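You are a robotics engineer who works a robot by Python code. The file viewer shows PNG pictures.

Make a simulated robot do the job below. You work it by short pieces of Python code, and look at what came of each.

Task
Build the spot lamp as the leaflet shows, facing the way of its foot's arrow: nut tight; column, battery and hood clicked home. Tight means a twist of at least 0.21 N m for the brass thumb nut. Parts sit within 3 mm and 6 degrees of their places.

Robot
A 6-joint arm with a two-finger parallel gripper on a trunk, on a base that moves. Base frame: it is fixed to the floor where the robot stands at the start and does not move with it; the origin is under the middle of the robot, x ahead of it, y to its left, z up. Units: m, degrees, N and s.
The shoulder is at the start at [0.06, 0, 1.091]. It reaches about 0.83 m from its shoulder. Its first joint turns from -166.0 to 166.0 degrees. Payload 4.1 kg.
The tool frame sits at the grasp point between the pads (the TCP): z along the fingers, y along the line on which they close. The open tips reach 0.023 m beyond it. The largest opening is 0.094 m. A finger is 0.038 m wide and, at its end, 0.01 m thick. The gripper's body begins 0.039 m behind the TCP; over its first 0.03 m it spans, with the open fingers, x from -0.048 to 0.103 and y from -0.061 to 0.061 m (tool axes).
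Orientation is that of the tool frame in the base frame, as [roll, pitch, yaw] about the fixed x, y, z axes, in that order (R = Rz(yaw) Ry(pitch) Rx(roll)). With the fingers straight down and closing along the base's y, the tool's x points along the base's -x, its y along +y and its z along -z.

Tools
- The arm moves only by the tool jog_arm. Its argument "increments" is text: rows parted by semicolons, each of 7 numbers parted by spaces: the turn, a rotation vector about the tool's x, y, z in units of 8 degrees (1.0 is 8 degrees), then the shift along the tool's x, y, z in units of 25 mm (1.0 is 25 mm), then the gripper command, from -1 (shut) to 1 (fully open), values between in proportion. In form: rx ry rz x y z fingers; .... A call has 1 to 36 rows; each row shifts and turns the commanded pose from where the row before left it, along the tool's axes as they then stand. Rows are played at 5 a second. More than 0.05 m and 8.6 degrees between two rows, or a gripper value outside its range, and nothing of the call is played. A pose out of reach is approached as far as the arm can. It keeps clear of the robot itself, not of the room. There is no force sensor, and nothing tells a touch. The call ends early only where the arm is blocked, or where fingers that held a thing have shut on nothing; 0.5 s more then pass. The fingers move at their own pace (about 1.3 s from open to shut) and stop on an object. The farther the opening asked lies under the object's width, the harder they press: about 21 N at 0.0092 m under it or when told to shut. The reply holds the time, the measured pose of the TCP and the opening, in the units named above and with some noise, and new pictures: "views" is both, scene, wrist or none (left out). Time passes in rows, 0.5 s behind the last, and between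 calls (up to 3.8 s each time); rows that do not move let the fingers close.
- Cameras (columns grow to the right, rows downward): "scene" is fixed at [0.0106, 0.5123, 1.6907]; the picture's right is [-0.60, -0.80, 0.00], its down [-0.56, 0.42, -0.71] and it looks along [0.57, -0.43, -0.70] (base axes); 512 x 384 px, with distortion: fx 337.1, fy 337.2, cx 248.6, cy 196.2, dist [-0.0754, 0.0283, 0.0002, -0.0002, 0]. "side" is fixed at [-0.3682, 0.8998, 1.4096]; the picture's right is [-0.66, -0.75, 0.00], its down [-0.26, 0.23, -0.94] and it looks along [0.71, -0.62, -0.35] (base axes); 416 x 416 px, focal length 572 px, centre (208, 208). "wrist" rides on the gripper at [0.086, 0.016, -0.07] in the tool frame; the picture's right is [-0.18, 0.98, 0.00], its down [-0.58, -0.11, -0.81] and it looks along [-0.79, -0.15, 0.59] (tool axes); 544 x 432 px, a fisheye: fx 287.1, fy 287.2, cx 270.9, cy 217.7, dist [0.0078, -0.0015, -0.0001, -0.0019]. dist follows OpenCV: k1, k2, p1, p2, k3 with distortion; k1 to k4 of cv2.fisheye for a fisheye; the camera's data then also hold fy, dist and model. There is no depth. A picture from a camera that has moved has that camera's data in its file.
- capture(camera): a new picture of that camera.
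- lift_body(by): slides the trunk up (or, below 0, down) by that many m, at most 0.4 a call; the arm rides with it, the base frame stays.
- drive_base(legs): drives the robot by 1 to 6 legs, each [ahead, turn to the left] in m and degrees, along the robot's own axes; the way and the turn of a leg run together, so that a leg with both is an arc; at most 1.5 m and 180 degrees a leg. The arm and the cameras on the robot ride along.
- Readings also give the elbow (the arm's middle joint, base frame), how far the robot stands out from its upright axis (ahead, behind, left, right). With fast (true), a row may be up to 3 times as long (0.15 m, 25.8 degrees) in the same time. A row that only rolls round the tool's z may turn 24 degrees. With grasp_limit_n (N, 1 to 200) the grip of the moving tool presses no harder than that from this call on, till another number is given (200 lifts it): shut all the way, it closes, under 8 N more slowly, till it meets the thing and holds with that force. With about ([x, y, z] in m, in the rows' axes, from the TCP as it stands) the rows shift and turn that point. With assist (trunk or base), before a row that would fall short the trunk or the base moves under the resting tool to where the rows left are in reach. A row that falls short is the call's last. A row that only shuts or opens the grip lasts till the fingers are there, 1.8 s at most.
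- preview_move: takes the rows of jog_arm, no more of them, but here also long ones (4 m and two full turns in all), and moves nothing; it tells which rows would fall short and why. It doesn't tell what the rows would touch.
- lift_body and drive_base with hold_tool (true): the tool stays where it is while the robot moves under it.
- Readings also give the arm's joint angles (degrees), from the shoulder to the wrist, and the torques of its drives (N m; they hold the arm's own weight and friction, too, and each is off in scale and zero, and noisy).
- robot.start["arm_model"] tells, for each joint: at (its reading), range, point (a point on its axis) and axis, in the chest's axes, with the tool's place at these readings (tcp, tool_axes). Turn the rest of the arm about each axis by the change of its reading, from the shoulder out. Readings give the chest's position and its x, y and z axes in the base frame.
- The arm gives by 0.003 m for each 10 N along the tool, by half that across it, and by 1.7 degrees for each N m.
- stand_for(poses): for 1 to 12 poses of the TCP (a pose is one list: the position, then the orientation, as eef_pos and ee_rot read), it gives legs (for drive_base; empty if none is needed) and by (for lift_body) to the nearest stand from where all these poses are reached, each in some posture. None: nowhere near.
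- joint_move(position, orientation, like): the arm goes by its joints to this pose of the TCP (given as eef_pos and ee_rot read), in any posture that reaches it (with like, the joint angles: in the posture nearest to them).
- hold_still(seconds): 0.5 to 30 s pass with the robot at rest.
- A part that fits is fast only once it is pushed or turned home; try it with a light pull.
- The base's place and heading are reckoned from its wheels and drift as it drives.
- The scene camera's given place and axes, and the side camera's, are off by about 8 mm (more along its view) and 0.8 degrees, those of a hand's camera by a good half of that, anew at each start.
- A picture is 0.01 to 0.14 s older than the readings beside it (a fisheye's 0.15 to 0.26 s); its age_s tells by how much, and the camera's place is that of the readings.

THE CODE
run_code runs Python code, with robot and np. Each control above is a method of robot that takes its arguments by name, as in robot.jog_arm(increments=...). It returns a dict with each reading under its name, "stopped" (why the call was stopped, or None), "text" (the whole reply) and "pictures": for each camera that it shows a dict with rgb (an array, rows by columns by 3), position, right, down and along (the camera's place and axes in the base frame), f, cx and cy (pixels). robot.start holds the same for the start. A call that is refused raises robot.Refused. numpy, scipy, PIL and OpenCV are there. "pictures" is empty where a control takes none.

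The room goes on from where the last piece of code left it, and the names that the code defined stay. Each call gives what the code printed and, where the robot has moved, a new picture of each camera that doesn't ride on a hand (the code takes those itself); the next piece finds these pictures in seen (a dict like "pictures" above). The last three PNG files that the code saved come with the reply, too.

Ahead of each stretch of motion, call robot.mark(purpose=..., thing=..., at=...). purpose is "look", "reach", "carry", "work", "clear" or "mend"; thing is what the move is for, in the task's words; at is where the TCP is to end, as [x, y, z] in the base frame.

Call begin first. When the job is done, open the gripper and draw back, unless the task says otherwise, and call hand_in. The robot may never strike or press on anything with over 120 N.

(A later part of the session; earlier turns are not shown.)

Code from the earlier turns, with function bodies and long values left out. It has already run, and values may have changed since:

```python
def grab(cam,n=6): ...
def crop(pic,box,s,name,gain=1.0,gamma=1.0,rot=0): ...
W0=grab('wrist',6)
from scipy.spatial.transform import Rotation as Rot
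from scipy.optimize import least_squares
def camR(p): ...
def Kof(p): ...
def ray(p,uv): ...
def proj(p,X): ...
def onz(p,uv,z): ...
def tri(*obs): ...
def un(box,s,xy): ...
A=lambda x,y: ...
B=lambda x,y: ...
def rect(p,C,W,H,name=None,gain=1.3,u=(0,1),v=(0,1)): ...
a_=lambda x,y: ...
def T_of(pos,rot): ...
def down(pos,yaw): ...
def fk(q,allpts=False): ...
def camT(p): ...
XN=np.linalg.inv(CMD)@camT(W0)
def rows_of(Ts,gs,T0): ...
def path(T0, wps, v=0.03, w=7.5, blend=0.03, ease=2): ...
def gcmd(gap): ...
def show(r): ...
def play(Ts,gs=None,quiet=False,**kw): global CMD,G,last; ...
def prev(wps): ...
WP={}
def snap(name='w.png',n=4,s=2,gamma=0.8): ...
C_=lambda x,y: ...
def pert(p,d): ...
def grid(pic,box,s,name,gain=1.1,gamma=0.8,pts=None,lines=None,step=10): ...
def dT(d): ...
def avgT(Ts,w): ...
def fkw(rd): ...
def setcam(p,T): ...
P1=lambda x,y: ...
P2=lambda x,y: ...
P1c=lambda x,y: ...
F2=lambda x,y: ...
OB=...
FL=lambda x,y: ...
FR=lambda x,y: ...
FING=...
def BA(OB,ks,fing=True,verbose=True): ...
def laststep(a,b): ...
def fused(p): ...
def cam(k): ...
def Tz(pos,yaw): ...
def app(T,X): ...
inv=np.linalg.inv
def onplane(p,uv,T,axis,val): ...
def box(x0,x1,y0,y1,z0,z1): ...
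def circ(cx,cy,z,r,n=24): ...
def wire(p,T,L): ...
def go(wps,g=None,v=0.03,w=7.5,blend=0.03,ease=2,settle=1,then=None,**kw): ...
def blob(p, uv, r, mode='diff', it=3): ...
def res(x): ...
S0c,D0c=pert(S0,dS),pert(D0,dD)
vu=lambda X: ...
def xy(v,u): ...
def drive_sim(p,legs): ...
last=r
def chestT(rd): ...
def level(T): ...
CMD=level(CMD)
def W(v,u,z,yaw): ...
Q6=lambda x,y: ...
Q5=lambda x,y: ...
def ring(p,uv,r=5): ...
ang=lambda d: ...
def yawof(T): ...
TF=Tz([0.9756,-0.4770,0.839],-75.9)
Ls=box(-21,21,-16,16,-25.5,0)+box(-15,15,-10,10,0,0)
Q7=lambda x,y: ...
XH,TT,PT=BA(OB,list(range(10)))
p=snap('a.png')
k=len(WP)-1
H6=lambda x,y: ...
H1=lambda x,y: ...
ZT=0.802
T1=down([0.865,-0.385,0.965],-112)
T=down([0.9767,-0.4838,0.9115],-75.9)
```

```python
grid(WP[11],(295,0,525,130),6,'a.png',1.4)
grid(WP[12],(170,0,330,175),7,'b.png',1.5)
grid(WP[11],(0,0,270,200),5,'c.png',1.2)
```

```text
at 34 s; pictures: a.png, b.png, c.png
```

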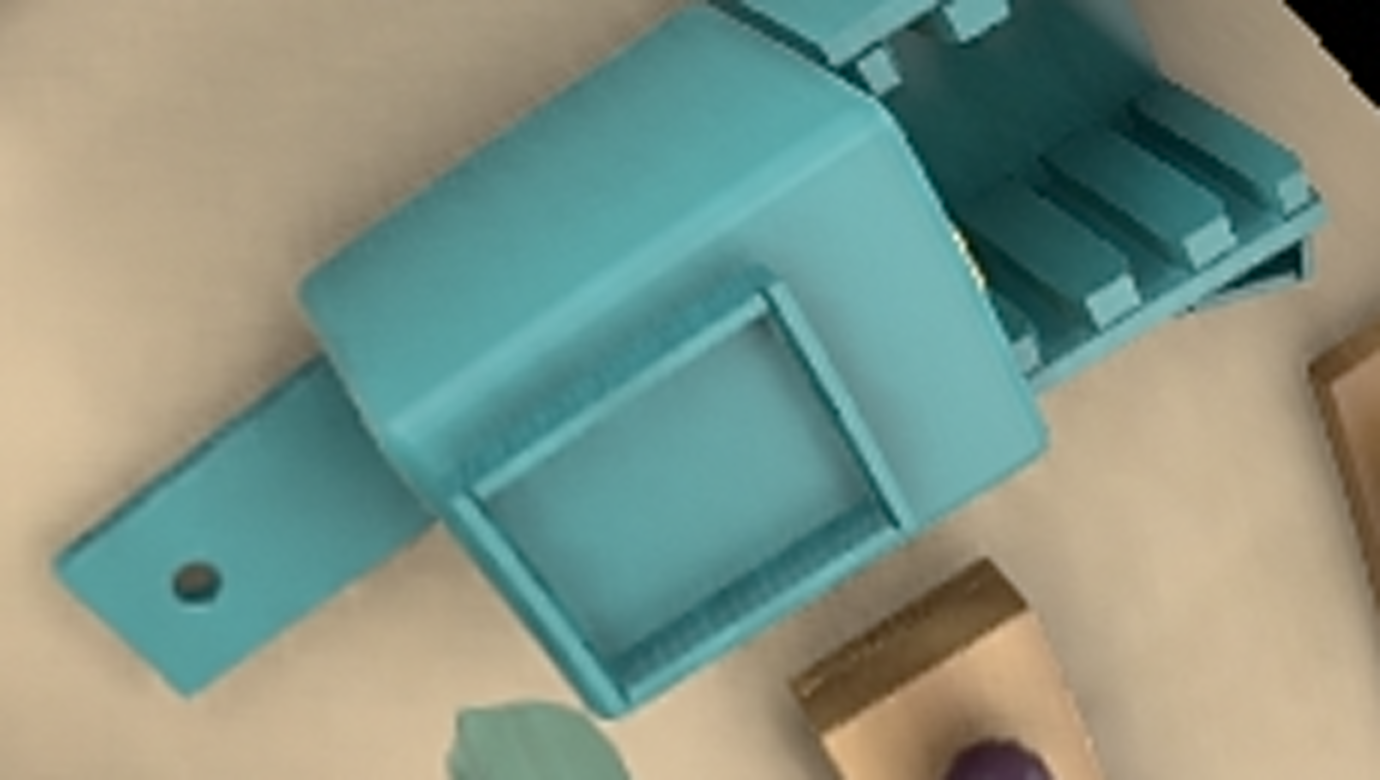

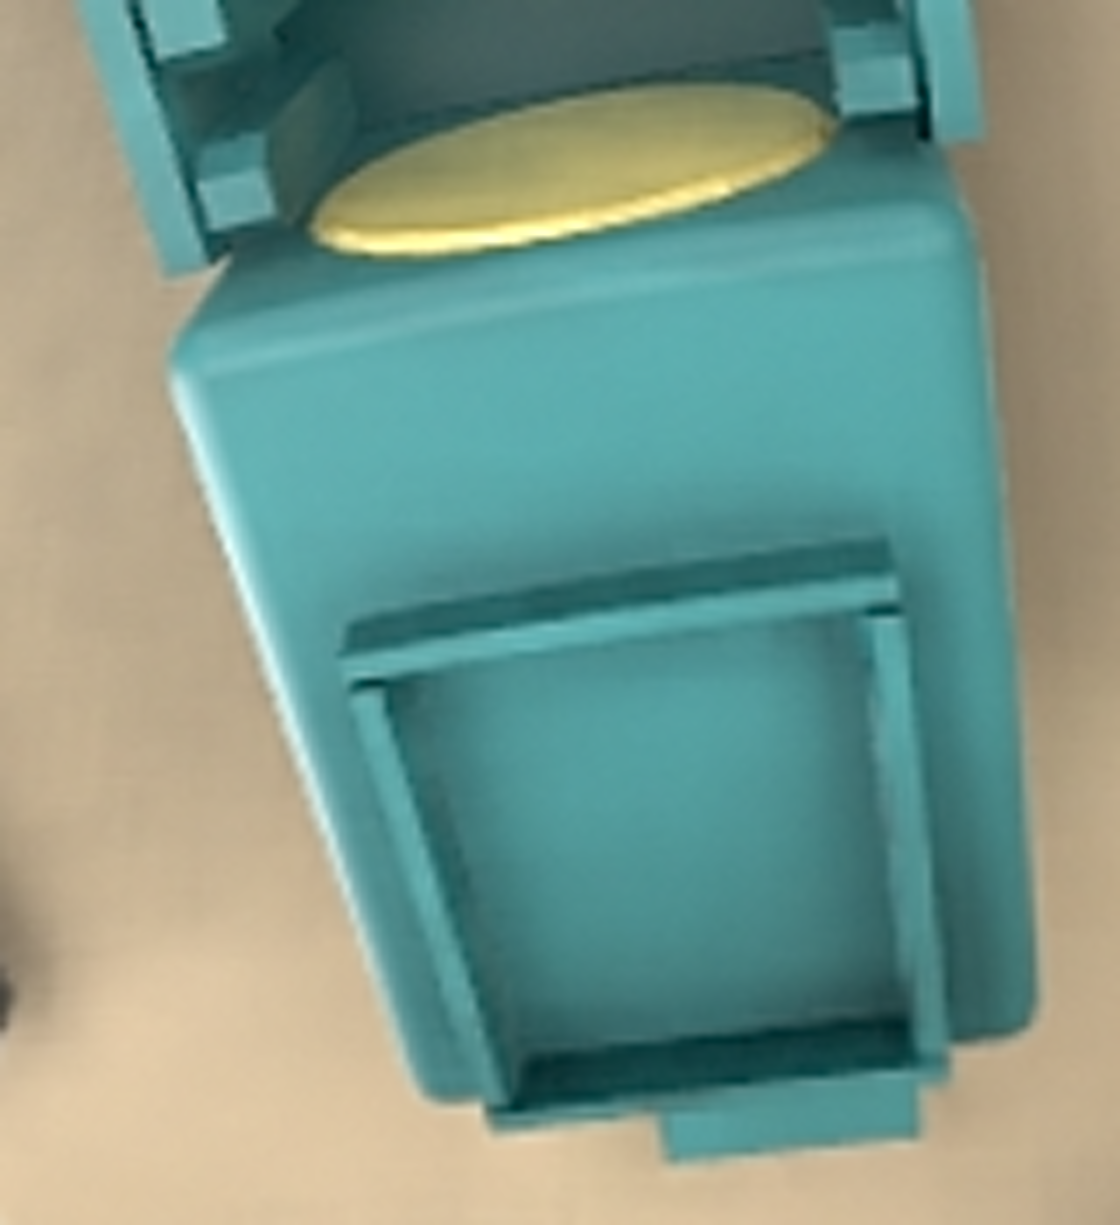

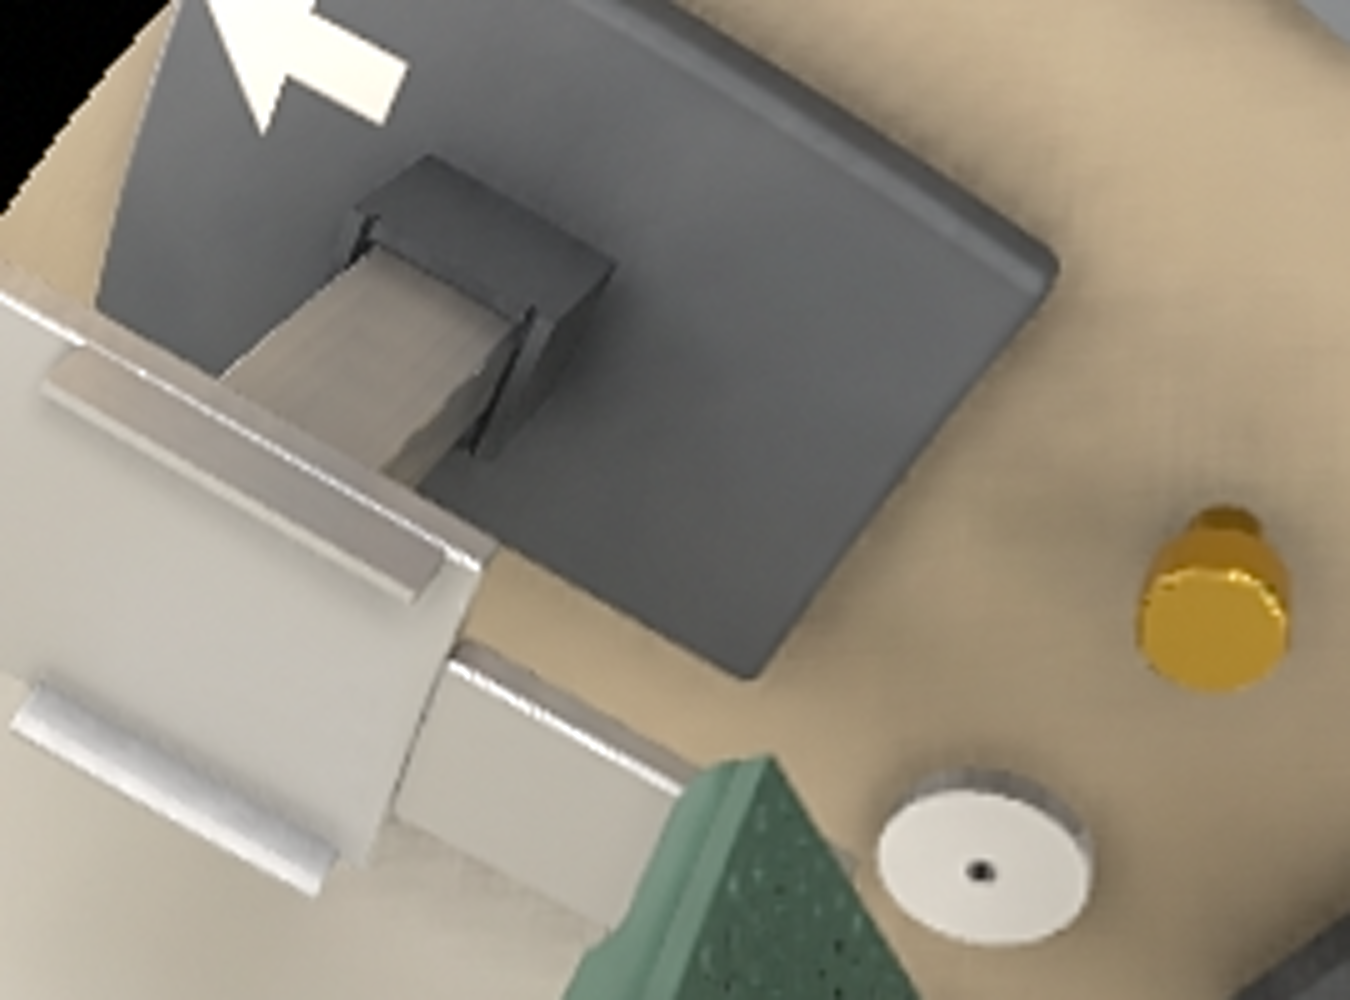

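```python
from scipy.sparse import lil_matrix
H11=lambda x,y:un((295,0),6,(x,y));H12=lambda x,y:un((170,0),7,(x,y));H8=lambda x,y:un((395,170),8,(x,y));H5=lambda x,y:un((380,25),6,(x,y));K11=lambda x,y:un((0,0),5,(x,y))
OB.update({'trayFL':{12:H12(339,658),11:H11(778,279),6:H6(600,565),1:H1(160,810)},'trayFR':{12:H12(897,571),11:H11(917,524),6:H6(530,738),1:H1(362,905),8:H8(473,745)},
'trayBL':{12:H12(493,1134),11:H11(449,503),1:H1(143,1008)},'trayBR':{12:H12(947,1080),11:H11(613,720),1:H1(333,1095)},
'tailL':{12:H12(668,1162),11:H11(54,572)},'tailR':{12:H12(920,1135),11:H11(188,698)},
'wallBL':{12:H12(165,279),11:H11(826,52),6:H6(722,385),8:H8(688,425),1:H1(195,565)},'wallBR':{12:H12(985,135),1:H1(512,712)},
'wallFR':{11:H11(1328,215),1:H1(598,372),6:H6(918,606)},'wallFL':{6:H6(1043,352),8:H8(990,376),1:H1(262,217)},
'pokLb':{6:H6(966,85),8:H8(927,95),5:H5(333,745),1:H1(332,72)},'pokLt':{6:H6(1048,215),8:H8(1005,240),5:H5(377,820),1:H1(213,152)},'pokRt':{11:H11(1310,280),1:H1(745,392)},
'pokLrt':{6:H6(903,258),8:H8(865,283),1:H1(216,305)},
'nuttop':{11:K11(1212,630),12:F2(491,448),1:H1(122,1215)},
'disc3':{11:blob(WP[11],F2(391,348),1.8),12:blob(WP[12],F2(549,508),1.2)}})
OB['arrL'][11]=K11(385,127);OB['arrR'][11]=K11(409,66);OB['arrWL'][11]=K11(262,137)
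OB['purple'].update({11:F2(923,266),12:F2(876,108)});OB['blue'].update({11:F2(946,320),12:F2(997,119)});OB['green'][11]=F2(965,367);OB['orange'][11]=F2(979,405)
OB['disc'][12]=blob(WP[12],F2(978,259),3);OB['disc2'][12]=blob(WP[12],F2(1062,459),1.2);OB['purple2'].update({11:F2(738,454),12:F2(922,413)})
OB['ringA'][12]=ring(WP[12],F2(195,281),6);OB['ringB'][12]=ring(WP[12],F2(211,193),7);OB['ringC'][12]=ring(WP[12],F2(112,142),7)
GRP={k:0 for k in range(5)}
def BA(OB,ks,verbose=True,fixX=None,sig=0.0007):
    names=[n for n in OB if sum(k in ks for k in OB[n])>=2]
    T0={k:fused(WP[k]) for k in ks};gs=sorted({GRP[k] for k in ks if k in GRP});ng=len(gs);nk=len(ks)
    X0=np.array([tri(*[(setcam(WP[k],T0[k]@XH),uv) for k,uv in OB[n].items() if k in ks])[0] for n in names])
    idx={k:[j for j,n in enumerate(names) if k in OB[n]] for k in ks};uvs={k:np.array([OB[names[j]][k] for j in idx[k]]) for k in ks}
    o1=10+3*ng;o2=o1+6*nk
    def Tk(x,i,k):
        T=T0[k]@dT(x[o1+6*i:o1+6+6*i])
        if k in GRP:
            g=x[10+3*gs.index(GRP[k]):][:3];T=dT([g[0],g[1],0,0,0,g[2]])@T
        return T
    def res(x,det=False):
        X=XN@dT(x[:6]);f=x[6:10];Pt=x[o2:].reshape(-1,3);r=[];dd={}
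        for i,k in enumerate(ks):
            d=x[o1+6*i:o1+6+6*i]
            if idx[k]:
                e=np.atleast_2d(proj(setcam(WP[k],Tk(x,i,k)@X),Pt[idx[k]]))-uvs[k];r.append(e.ravel()/0.3)
                if det: dd.update({(names[j],k):ee for j,ee in zip(idx[k],e)})
            r+=[d[:3]/sig,d[3:]/np.radians(0.08)]
        r+=[x[:3]/0.003,x[3:6]/np.radians(0.35),f/[0.001,0.0005,0.0007,0.01],x[10:o1]/0.03]
        e=proj(setcam(W0,X),[[sx*(0.019+f[0]),sy*(gap/2+f[1]),-0.023+f[3] if top else 0.023+f[2]] for sx,sy,top,gap,uv in FING])-[q[4] for q in FING];r.append(e.ravel()/0.4)
        return dd if det else np.concatenate(r)
    s=least_squares(res,np.r_[np.zeros(o2),X0.ravel()],x_scale=0.001,max_nfev=15)
    s=least_squares(res,s.x,x_scale=0.001,loss='soft_l1',f_scale=1.5,max_nfev=15);x=s.x
    if verbose:
        print('cost',s.cost,'n',len(s.fun)-len(x));print('handeye mm',x[:3]*1000,'deg',np.degrees(x[3:6]),'groups',x[10:o1])
        for i,k in enumerate(ks): print(k,np.round(x[o1+6*i:o1+3+6*i]*1000,1),np.round(np.degrees(x[o1+3+6*i:o1+6+6*i]),2),end='; ')
        print({a:np.round(e,1) for a,e in res(x,True).items() if np.abs(e).max()>0.7})
    return XN@dT(x[:6]),{k:Tk(x,i,k) for i,k in enumerate(ks)},dict(zip(names,x[o2:].reshape(-1,3)))
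import time;t0=time.time()
XH,TT,PT=BA(OB,[0,1,2,3,4,5,6,7,8,9,11,12]);print(time.time()-t0)
hole=onz(cam(11),H11(197,583),(PT['tailL'][2]+PT['tailR'][2])/2)
yw=ang((PT['wallFL']+PT['wallFR'])/2-hole);print(hole,yw,ang((PT['trayFL']+PT['trayFR'])/2-hole))
THs=Tz([*hole[:2],0.802],yw)
for n in PT:
    if n[:3] in('tra','tai','wal','pok'): print(n,np.round(app(inv(THs),PT[n])*1000,1))
print('nut',PT['nuttop'],PT['disc3'],PT['ringA'],PT['arrL'])
```

```text
cost 85.94152445270174 n 204
handeye mm [ 3.6976  1.4438 -1.9124] deg [-0.133  -0.0445 -0.2762] groups [ 0.0002  0.0041 -0.0014]
0 [0.1 0.4 0.4] [ 0.05  0.04 -0.09]; 1 [-0.5 -0.2  0.1] [-0.08  0.03  0.06]; 2 [-0.1  0.5 -0. ] [-0.02 -0.02 -0.21]; 3 [ 0.  -0.1 -0.2] [ 0.11 -0.05  0.03]; 4 [0.8 0.1 0.4] [0.03 0.02 0.09]; 5 [ 0.7 -0.3  0.1] [-0.01  0.02  0.06]; 6 [ 0.3  0.9 -0.1] [-0.03 -0.   -0.02]; 7 [-0.6  0.1 -0.3] [-0.01 -0.02  0.03]; 8 [ 0.1 -0.2  0. ] [ 0.03 -0.    0.01]; 9 [-0.2  0.1  0.2] [ 0.01  0.   -0.03]; 11 [ 0.1 -0.  -0.6] [-0.01 -0.02  0.02]; 12 [-0.5  0.4 -0. ] [ 0.02  0.01 -0.14]; {('trayFL', 1): array([-0.3, -1.3]), ('trayFR', 1): array([ 0.3, -1.2]), ('trayBR', 11): array([ 0. , -1.2])}
1.8374340534210205
[ 0.8418 -0.3209  0.8049] -166.3555309366422 -166.53098738651622
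trayFL [89.8 19.2 58.2]
trayFR [ 90.2 -19.8  58.7]
trayBL [43.  19.4 58.5]
trayBR [ 43.3 -19.2  58.8]
tailL [-14.8  16.    2.5]
tailR [-14.4 -15.4   3.2]
wallBL [114.7  29.2  37.7]
wallBR [114.7 -30.3  37.3]
wallFR [174.8 -28.7  37.3]
wallFL [175.1  28.7  36.3]
pokLb [175.3  45.5  -3.2]
pokLt [174.3  46.3  25.2]
pokRt [174.1 -46.3  26. ]
pokLrt [149.7  39.5  25.1]
nut [ 0.9149 -0.3478  0.8291] [ 1.0093 -0.3125  0.8085] [ 0.8235 -0.473   0.8168] [ 0.9678 -0.5121  0.8162]
at 34 s; pictures: none, as the robot has not moved
```

```python
Xc,e=tri((S0c,a_(989,436)),(D0c,a_(970,325)));cb=app(inv(WP[0]['tool']),Xc);print(cb,e)
THs=Tz([*hole[:2],0.802],-166.4)
Tg=down(app(THs,[0.070,0,0.040]),-166.4);c=app(Tg,cb);print(Tg[:3,3],c,(c[:2]-[0.6955,-0.442])@[0.816,0.578],app(inv(chestT(last)),c),app(inv(chestT(last)),[0.6955,-0.442,0.9]),app(inv(chestT(last)),[0.4941,-0.1577,0.895]))
prev(Tg)
for k in (11,12): print(k,(TT[k][:3,3]-WP[k]['cmd'][:3,3])*1000,yawof(TT[k])-yawof(WP[k]['cmd']))
Lh=box(41,115,-27.5,27.5,0,52.5)+box(43,90,-19.4,19.4,52.5,58.5)+box(-15,41,-15.7,15.7,0,3)+box(115,175,26.5,29.5,0,37)+box(115,175,-29.5,-26.5,0,37)+circ(0,0,3,4)
grid(WP[11],(295,0,525,130),6,'a.png',1.4,lines=wire(cam(11),THs,Lh))
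grid(WP[12],(170,0,330,175),6,'b.png',1.5,lines=wire(cam(12),THs,Lh))
TP=Tz([0.9761,-0.4844,0.9137],-75.9)
Lc=box(-45,45,-31.9,31.9,-6,0)+box(-40,15,28.5,31.9,0,7.5)+box(-40,15,-31.9,-28.5,0,7.5)+box(-104,-45,-15.5,15.5,-6,0)+box(-20,10,-10,10,-72,-6)+[[(-88.7,0,0),(-88.7,0,17)]]
grid(WP[11],(0,0,270,200),5,'c.png',1.2,lines=wire(cam(11),TP,Lc))
```

```text
[ 0.0957  0.017  -0.0798] [array([ 0.2, -0. ]), array([-0.2,  0. ])]
[ 0.7738 -0.3374  0.842 ] [ 0.6767 -0.3434  0.9218] 0.04169708698331114 [ 0.1019  0.2418 -0.2083] [ 0.1942  0.2022 -0.2301] [-0.1541  0.1942 -0.235 ]
every row is in reach
11 [-0.7113  0.3197 -1.3656] -0.08746342668723628
12 [ 0.9554  0.5663 -1.1115] 0.1670607044025587
at 34 s; pictures: scene, side, a.png, b.png, c.png
```

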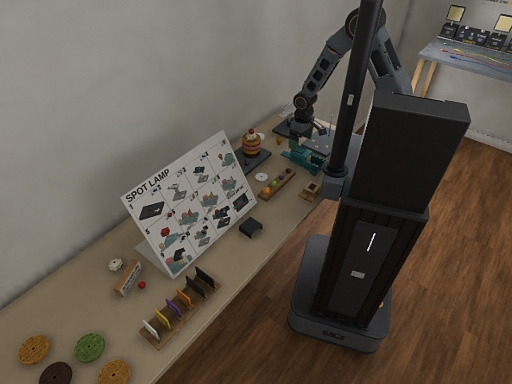

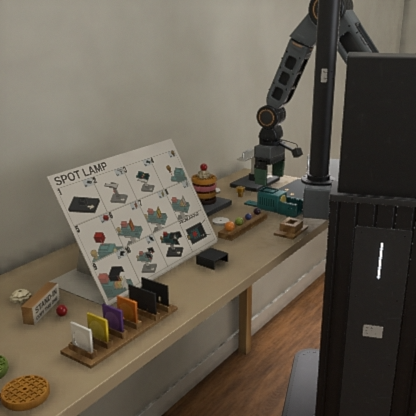

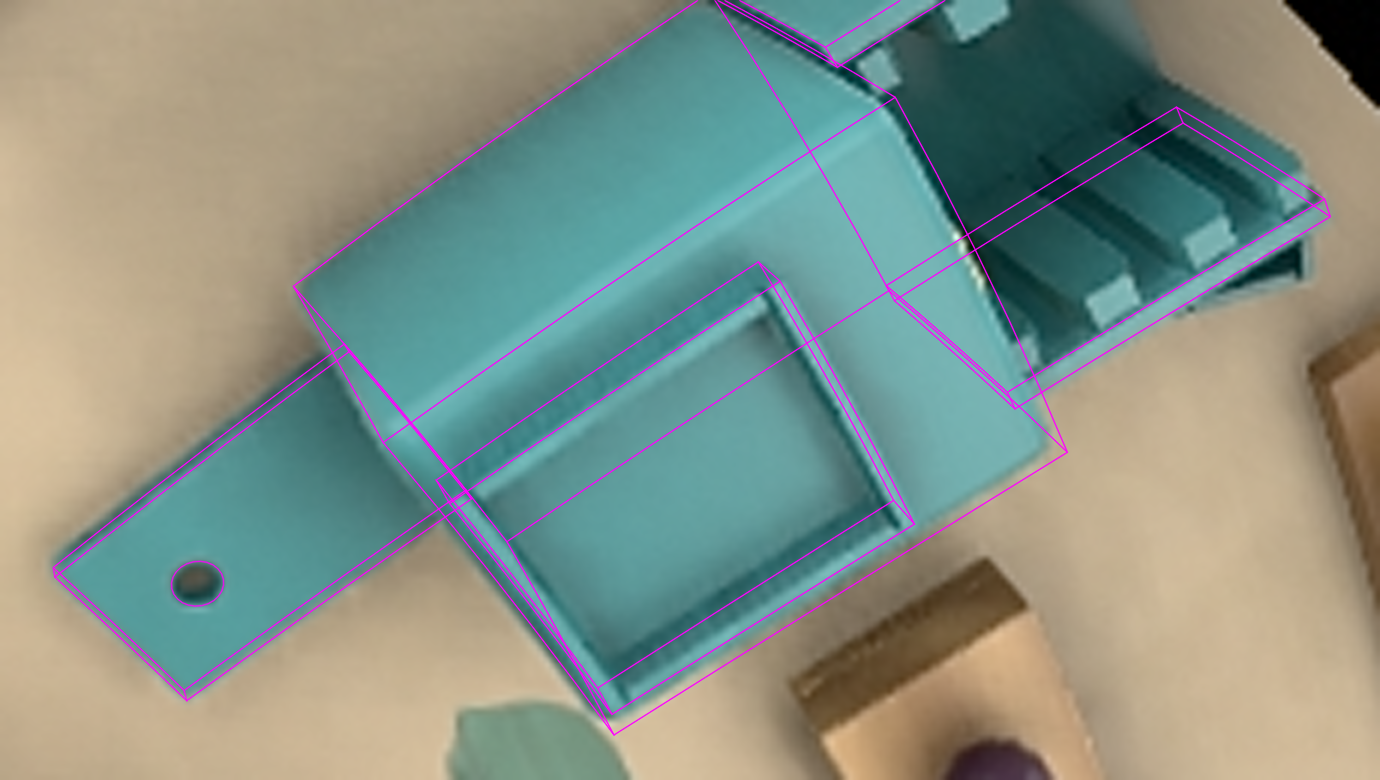

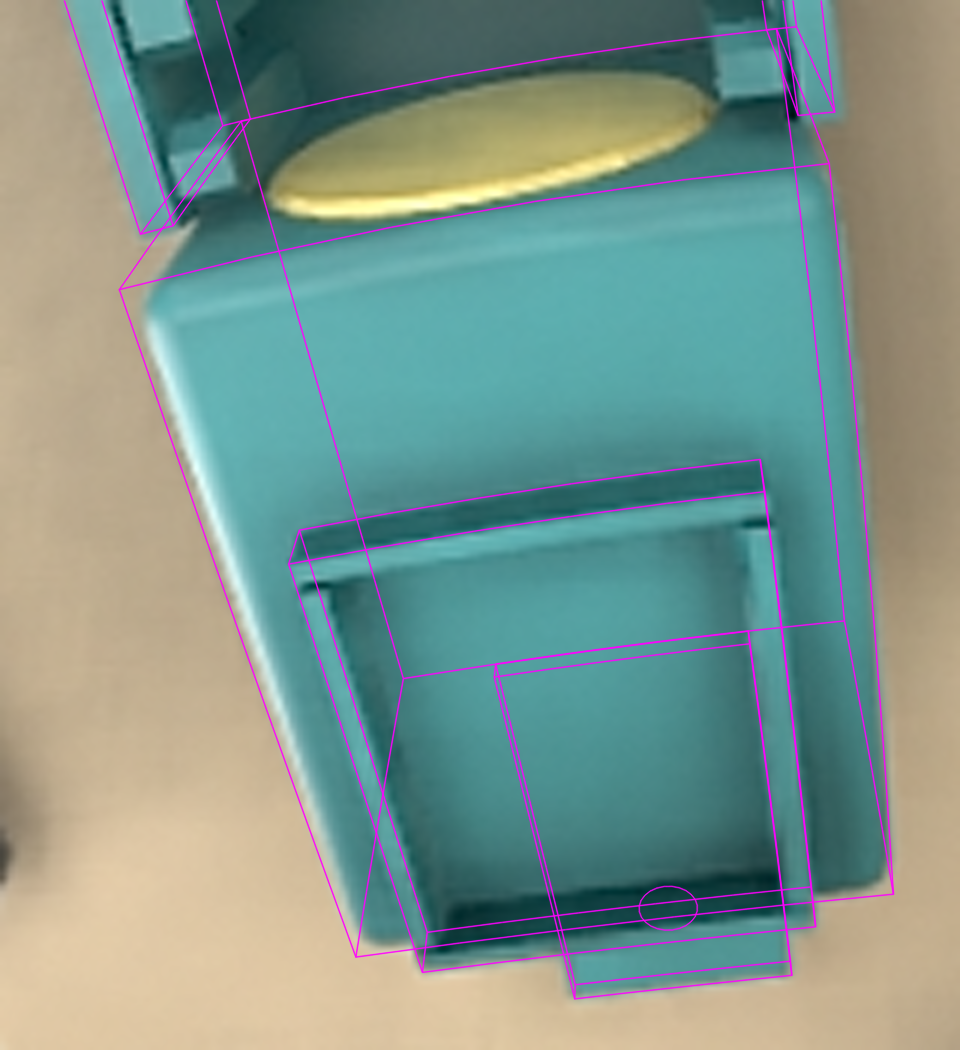

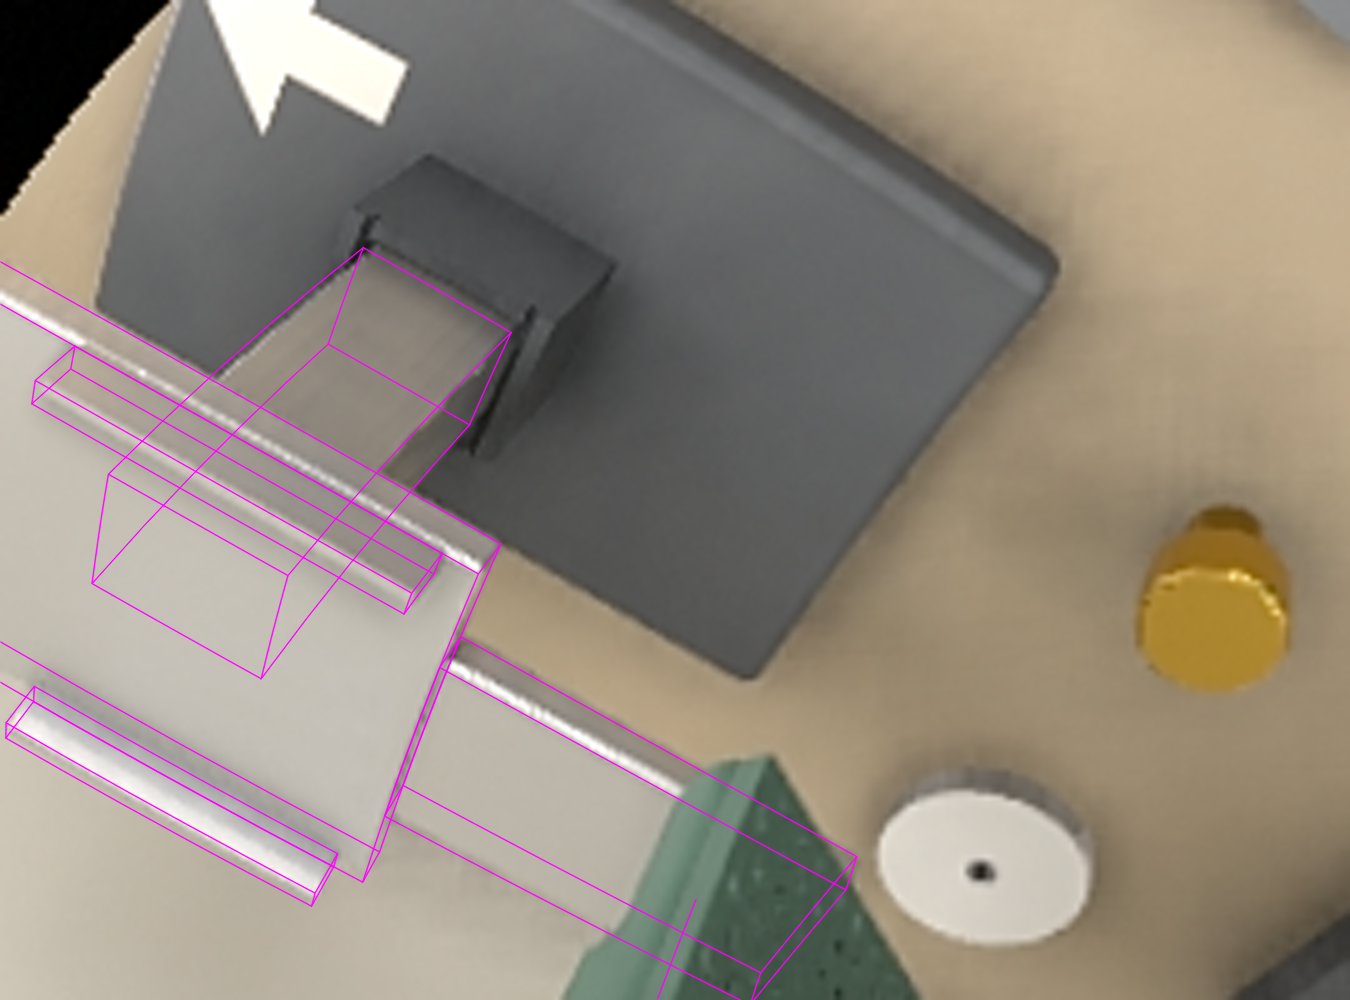

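```python
Tg=down(app(THs,[0.0705,0.0,0.041]),-166.5)
go(Tg,v=0.02,g=gcmd(0.072),then=-1);snap('a.png')
robot.mark(purpose='carry',thing='lamp housing',at=[0.972,-0.467,0.954])
go([down(Tg[:3,3]+[0.012,0.0,0.15],-166.5),down([0.925,-0.43,1.01],-100)],blend=0.035);snap('b.png')
go(down(app(TP,[-0.0192,0,0.040+0.030]),-75.9),v=0.02);snap('c.png');
```

```text
t 36.4 pos [0.7757, -0.3365, 0.8416] rot [-180.0, -0.1, -166.5] gap 0.056 | meas-cmd mm [ 2.4  1.  -1.4] deg [-0.02  0.1  -0.  ] stopped None
   q [-74.6, 41.4, 0.0, 126.4, -0.6, 12.2, 5.6] tau [-0.54, -13.62, -0.71, -1.73, -0.05, 0.16, 0.24] chest [0.4194, -0.3941, 1.1301]
wrist picture 13 cam in tool [ 0.0854  0.0162 -0.0703]
t 40.0 pos [0.9254, -0.4288, 1.0086] rot [-179.8, 0.1, -100.2] gap 0.056 | meas-cmd mm [ 0.4  1.2 -1.4] deg [ 0.06 -0.21 -0.2 ] stopped None
   q [-57.7, 31.3, 0.0, 99.3, 0.1, 49.2, -78.2] tau [-0.28, -16.31, -0.61, -4.27, -0.02, -0.08, 0.07] chest [0.4197, -0.3942, 1.1301]
wrist picture 14 cam in tool [ 0.0875  0.0139 -0.0712]
t 41.9 pos [0.9721, -0.4671, 0.9816] rot [179.9, 0.0, -75.8] gap 0.056 | meas-cmd mm [ 0.7 -1.3 -2.1] deg [-0.02  0.1   0.1 ] stopped None
   q [-53.5, 41.2, 0.0, 87.5, 0.0, 51.3, -106.8] tau [-0.09, -17.7, -0.36, -5.21, 0.01, 0.05, 0.13] chest [0.4195, -0.3942, 1.1301]
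wrist picture 15 cam in tool [ 0.0858  0.0172 -0.0701]
at 42 s; pictures: scene, side, a.png, b.png, c.png
```

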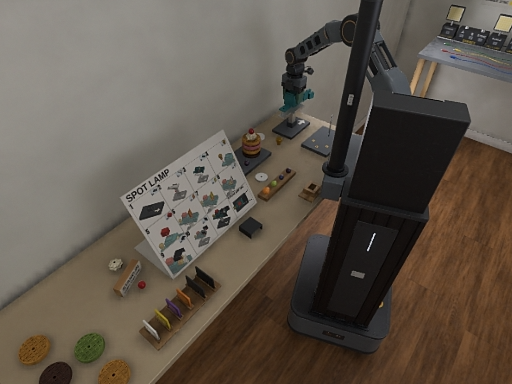

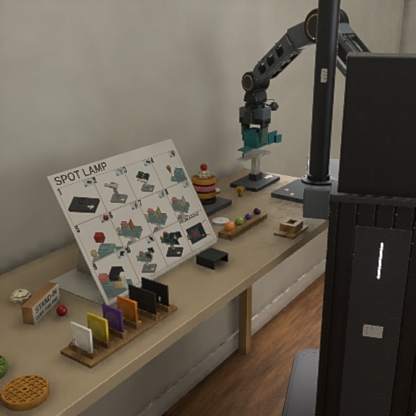

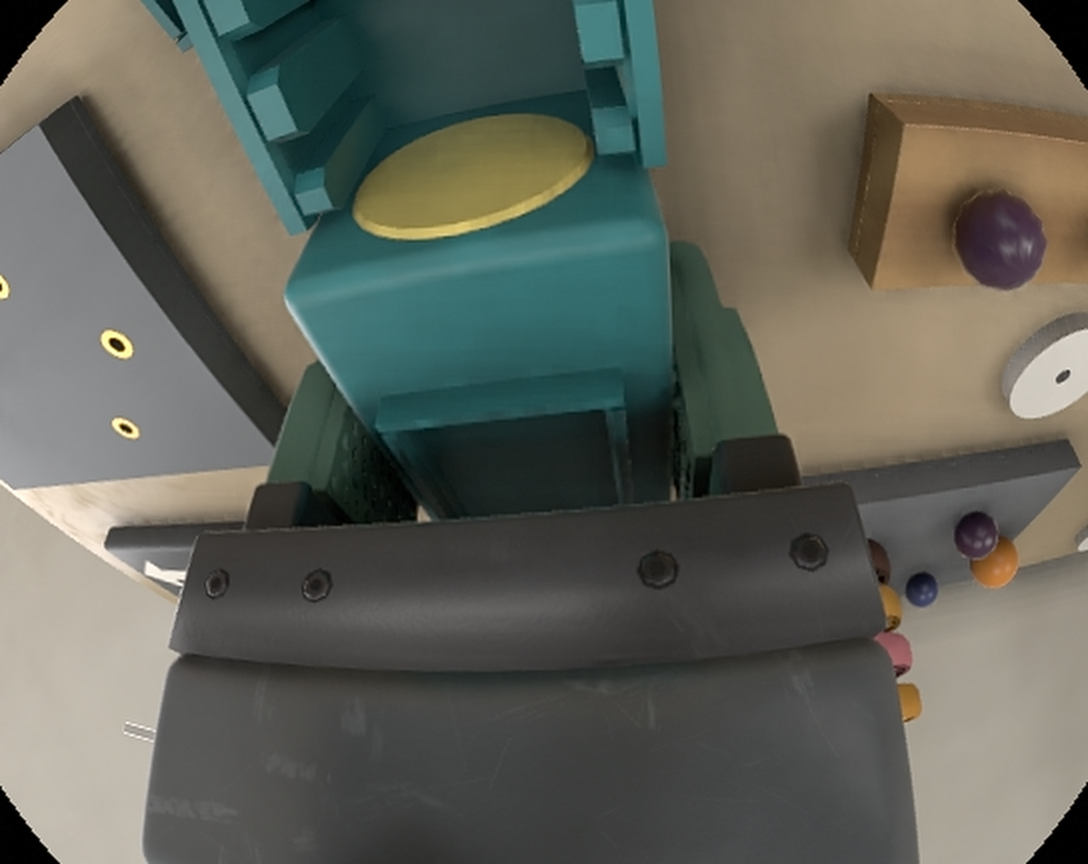

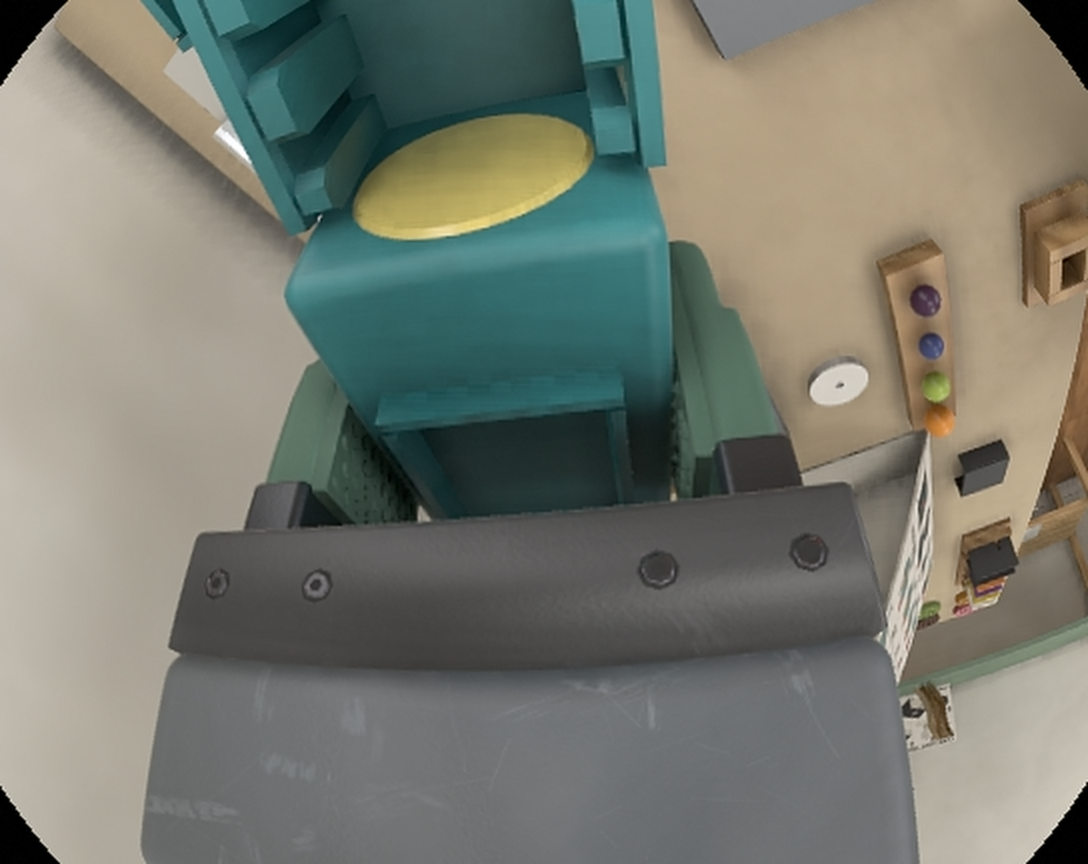

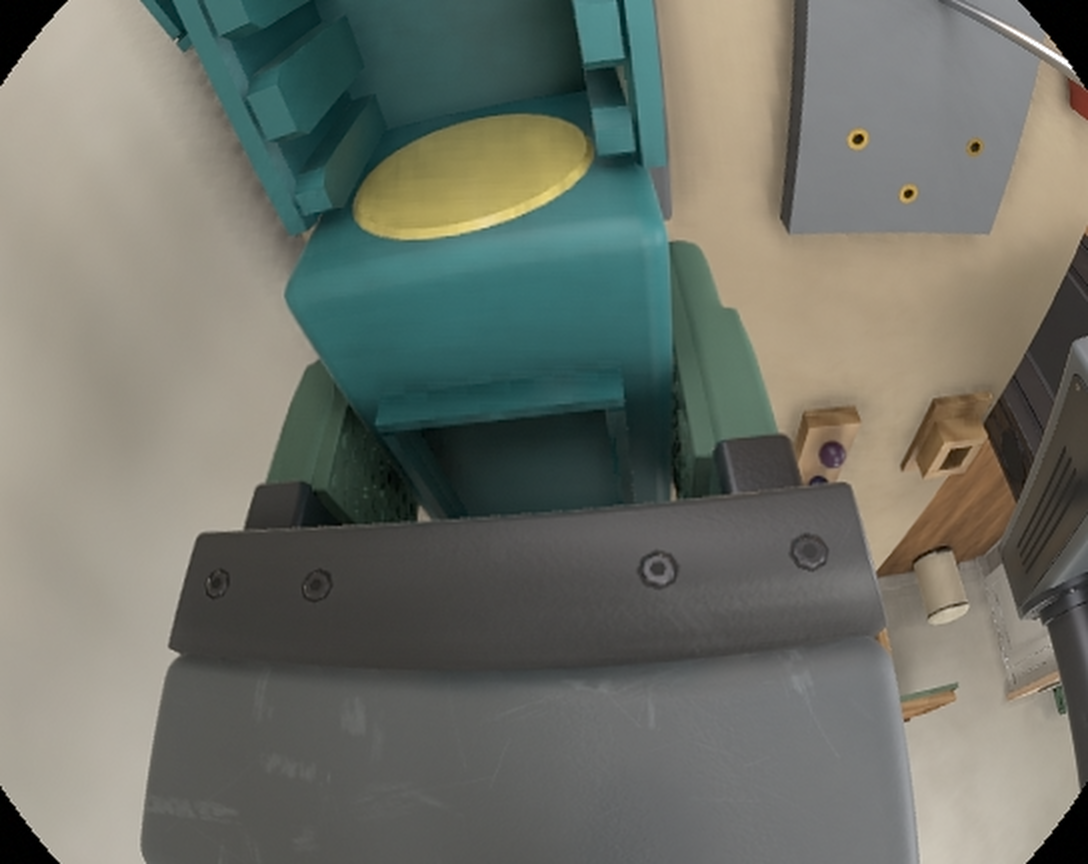

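```python
def addrings(k,r=6):
    for n in('ringA','ringB','ringC'): OB[n][k]=ring(WP[k],ring(WP[k],proj(cam(k),PT[n]),r),r)
addrings(15)
OB['purple'].update({14:F2(925,300),15:F2(832,454),13:F2(1000,240)});OB['blue'][14]=F2(931,345);OB['green'][14]=F2(935,386);OB['orange'][14]=F2(939,420);OB['disc'][14]=blob(WP[14],F2(839,384),1.5);OB['disc'][13]=blob(WP[13],F2(1063,376),3)
OB['ringB'][13]=ring(WP[13],F2(117,344),8);OB['ringA'][13]=ring(WP[13],F2(125,428),7)
OB['cFL']={9:F2(279,267),14:F2(164,70)};OB['cRLf']={11:K11(15,722),14:F2(216,133),9:F2(345,418)};OB['cRRf']={11:K11(47,391),9:F2(686,377)}
XH,TT,PT=BA(OB,[0,1,2,3,4,5,6,7,8,9,11,12,13,14,15])
def fitpose(obs,T0,free=(0,1,2,5),prior=None):
    # obs: (camera, model point in mm, pixel)
    def mk(x): d=np.zeros(6);d[list(free)]=x;return T0@dT(d)
    f=lambda x:np.concatenate([proj(c,app(mk(x),np.array(m)/1000))-uv for c,m,uv in obs]+([x/np.array(prior)*0.4] if prior is not None else []))
    s=least_squares(f,np.zeros(len(free)),x_scale=0.001);print('fit',np.round(s.x*1000,2),'res',np.round(s.fun,1));return mk(s.x)
pc=np.mean([PT[n] for n in('pFR','pFL','pBR','pBL')],0);TC=Tz(pc,ang((PT['pFR']+PT['pFL'])/2-PT['studtop']))
CM={n:app(inv(TC),PT[n])*1000 for n in('pFR','pFL','pBR','pBL','tR0','tL0','railLf','railLb','railRf','railRb','studtop')};print(CM['studtop'])
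TP=fitpose([(cam(9),CM['pFL'],F2(279,267)),(cam(9),CM['pFR'],F2(688,195)),(cam(8),CM['pFL'],F2(291,250)),(cam(8),CM['pFR'],F2(680,181)),(cam(14),CM['pFL'],F2(164,70)),(cam(11),CM['railLf'],K11(15,722)),(cam(11),CM['railLb'],K11(318,890)),(cam(11),CM['railRf'],K11(47,391)),(cam(11),CM['railRb'],K11(414,599)),(cam(11),CM['pBR'],K11(483,568)),(cam(11),CM['tR0'],K11(450,665)),(cam(11),CM['tL0'],K11(395,814))],TP)
print(TP[:3,3],yawof(TP))
hole=onz(cam(11),H11(197,583),(PT['tailL'][2]+PT['tailR'][2])/2);THs=Tz([*hole[:2],0.802],ang(np.mean([PT[n] for n in('wallFL','wallFR','wallBL','wallBR','trayFL','trayFR')],0)-hole))
HM={n:app(inv(THs),PT[n])*1000 for n in PT if n[:3] in('tra','tai','wal','pok')};print(HM)
ch=setcam(W0,XH)
IH=fitpose([(ch,HM['wallBL'],F2(289,235)),(ch,HM['wallBR'],F2(666,166)),(ch,HM['trayFL'],F2(375,423)),(ch,HM['trayFR'],F2(625,397))],inv(TT[13])@THs)
print(IH)
Rl=inv(TP)@TT[15]@IH;print('hole in column frame',Rl[:3,3]*1000,'yaw',yawof(Rl),Rl[2,:2],'actual-cmd',(TT[15][:3,3]-CMD[:3,3])*1000)
grid(WP[15],(60,0,350,270),4,'a.png',1.5,lines=wire(ch,IH,Lh))
D=grab('side',8);grid(D,(225,115,300,200),12,'b.png',1.4)
```

```text
cost 96.12239354211941 n 235
handeye mm [ 3.745   1.4764 -2.2207] deg [-0.1397 -0.0638 -0.2749] groups [-0.0003  0.0023  0.0008]
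0 [0.2 0.4 0.4] [ 0.05  0.04 -0.1 ]; 1 [-0.5 -0.2  0.2] [-0.07  0.03  0.06]; 2 [-0.1  0.4  0.1] [-0.03 -0.02 -0.2 ]; 3 [ 0.  -0.1 -0. ] [ 0.09 -0.05  0.03]; 4 [0.8 0.1 0.4] [0.02 0.02 0.09]; 5 [ 0.6 -0.5  0.1] [0.   0.03 0.03]; 6 [0.4 1.  0.1] [-0.02  0.   -0.02]; 7 [-0.6  0.1 -0.3] [-0.01 -0.02  0.02]; 8 [ 0.  -0.1  0.1] [ 0.03  0.   -0.  ]; 9 [-0.3  0.2  0.5] [-0.03 -0.01 -0.04]; 11 [ 0.2 -0.4 -1.2] [0.09 0.04 0.01]; 12 [-0.8  0.  -0. ] [ 0.05  0.01 -0.24]; 13 [ 0.3  0.6 -0.3] [-0.05 -0.01  0.05]; 14 [ 0.   0.1 -0.5] [-0.05 -0.04  0.08]; 15 [ 0.  -0.1  0.2] [ 0.02 -0.   -0.02]; {('trayFL', 1): array([-0.4, -1.3]), ('trayFR', 1): array([ 0.2, -1.2]), ('pokLrt', 1): array([0.3, 0.7]), ('trayBR', 11): array([ 0. , -1.2])}
[-88.7899  -0.0765  16.7958]
fit [ 0.08  0.22 -0.58 -3.36] res [-0.9  0.3  0.3  1.6 -0.5 -0.8 -0.1  0.  -0.5  0.2  0.2  0.   0.2 -0.3  0.1 -0.7  0.4 -0.2  0.   0.   0.2 -0.5 -0.5 -2. ]
[ 0.9763 -0.4844  0.9131] -76.09245575361166
{'trayFL': array([90.0661, 19.4028, 58.4998]), 'trayFR': array([ 90.545 , -19.5638,  58.8843]), 'trayBL': array([43.1871, 19.4388, 58.6751]), 'trayBR': array([ 43.5343, -19.1343,  58.9577]), 'tailL': array([-14.838 ,  16.0334,   2.4547]), 'tailR': array([-14.4227, -15.4142,   3.1057]), 'wallBL': array([114.9703,  29.4645,  37.9169]), 'wallBR': array([115.0121, -30.0007,  37.3961]), 'wallFR': array([175.221 , -28.3779,  37.4497]), 'wallFL': array([175.3062,  29.0751,  36.5394]), 'pokLb': array([175.4439,  45.7617,  -2.8883]), 'pokLt': array([174.4345,  46.5768,  25.5101]), 'pokRt': array([174.5588, -45.857 ,  26.1557]), 'pokLrt': array([149.8887,  39.7552,  25.3756])}
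fit [-0.03 -0.74  0.07 -9.28] res [ 0.   0.5  1.  -0.2  0.1  0.2 -1.  -0.5]
[[ 1.      0.0078  0.0008 -0.0685]
 [ 0.0078 -1.     -0.0012 -0.0009]
 [ 0.0008  0.0012 -1.      0.04  ]
 [ 0.      0.      0.      1.    ]]
hole in column frame [-86.8662  -0.3201  28.4118] yaw -0.08346704740581831 [-0.0013 -0.0016] actual-cmd [-0.2029 -1.0473 -2.1592]
at 42 s; pictures: a.png, b.png
```

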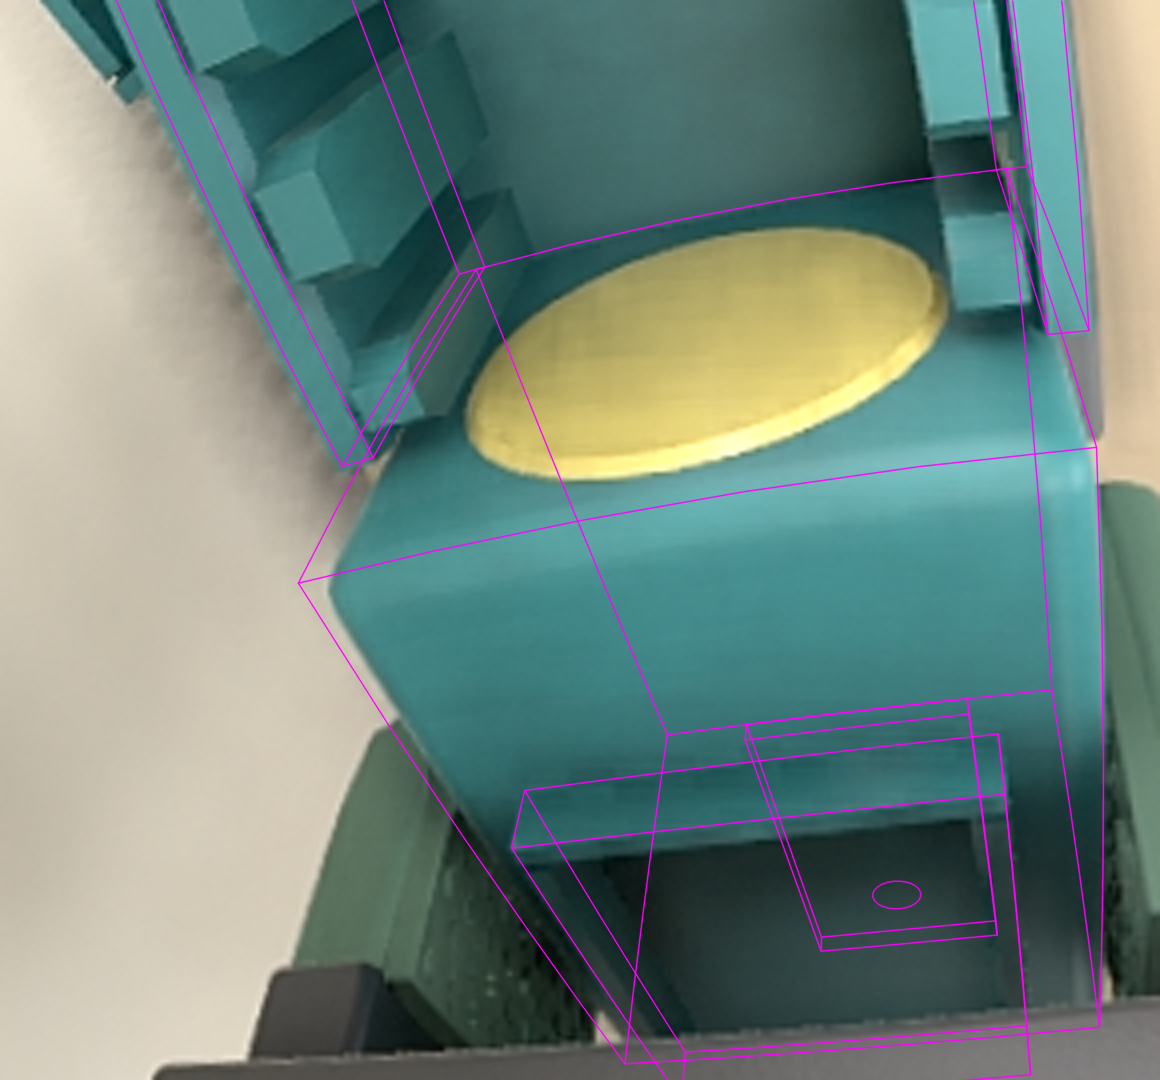

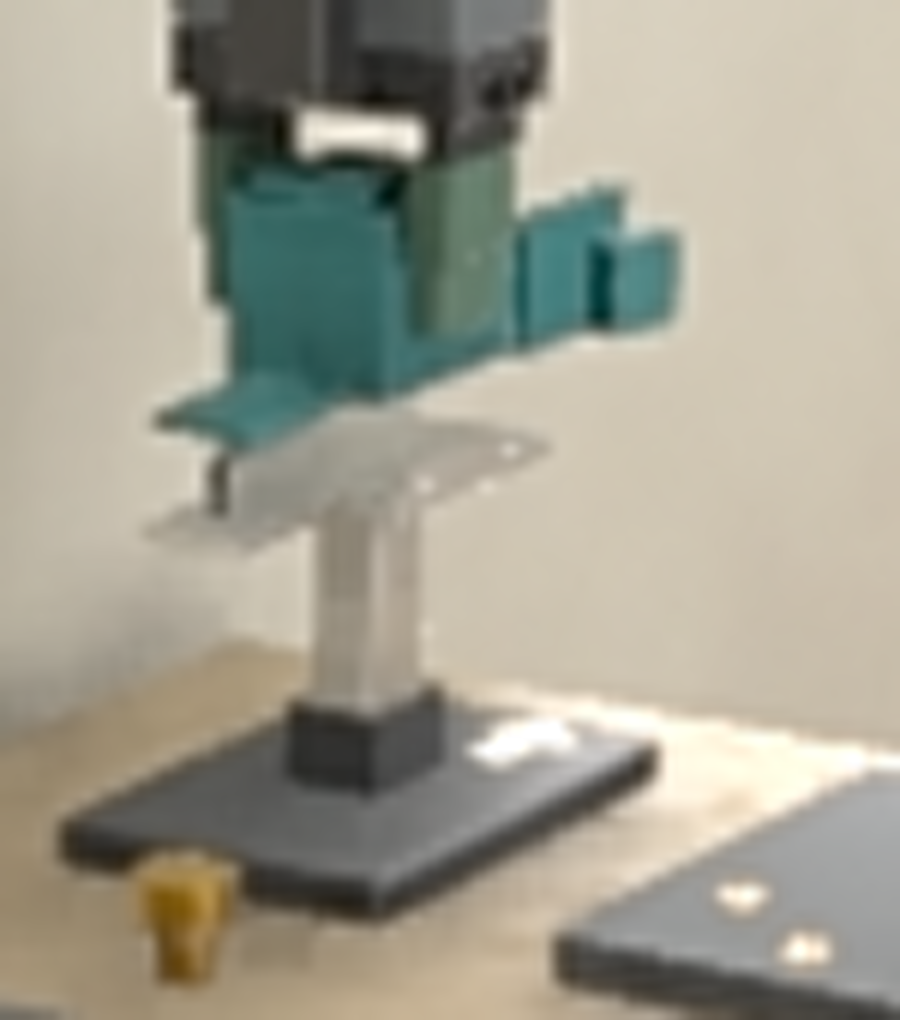

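```python
IH[:3,:3]=Rot.from_euler('xyz',[180,0,0.15],degrees=True).as_matrix();IH[1,3]=-0.0003
def shift(F,d,dyaw=0): return down(CMD[:3,3]+F[:3,:3]@(np.array(d)/1000),yawof(CMD)+dyaw)
def locate(k,names=None,sig=0.0008,vb=True):
    names=[n for n in (names or OB) if k in OB[n] and n in PT];T0=fused(WP[k]);X=np.array([PT[n] for n in names]);uv=np.array([OB[n][k] for n in names])
    f=lambda d:np.r_[(np.atleast_2d(proj(setcam(WP[k],T0@dT(d)@XH),X))-uv).ravel()/0.25,d[:3]/sig,d[3:]/np.radians(0.08)]
    s=least_squares(f,np.zeros(6),x_scale=0.001);TT[k]=T0@dT(s.x)
    if vb: print('locate',np.round(s.x[:3]*1000,1),np.round(np.degrees(s.x[3:]),2),'res',np.round(s.fun[:-6]*0.25,1),'actual-cmd',np.round((TT[k][:3,3]-WP[k]['cmd'][:3,3])*1000,1))
    return TT[k]
go(shift(TP,[-1.3,0.7,-9],-0.15),v=0.006,ease=1);snap(None);k=len(WP)-1
addrings(k);locate(k);Rl=inv(TP)@TT[k]@IH;print('hole in column frame',Rl[:3,3]*1000,'yaw',yawof(Rl))
```

```text
t 42.8 pos [0.9717, -0.4659, 0.9742] rot [179.9, 0.0, -75.8] gap 0.056 | meas-cmd mm [-0.1 -1.6 -0.5] deg [-0.02  0.1   0.25] stopped None
   q [-53.6, 42.3, 0.0, 87.1, 0.0, 50.6, -106.6] tau [-0.18, -18.13, -0.39, -4.87, -0.03, -0.03, 0.1] chest [0.4195, -0.3942, 1.1301]
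wrist picture 16 cam in tool [ 0.0863  0.0138 -0.0707]
locate [-0.3 -0.2  0. ] [ 0.01 -0.01  0.01] res [-0.  -0.   0.  -0.  -0.   0.1] actual-cmd [ 1.  -1.1 -0.6]
hole in column frame [-87.7968   1.1058  20.9827] yaw 0.12380347817857086
at 43 s; pictures: scene, side
```

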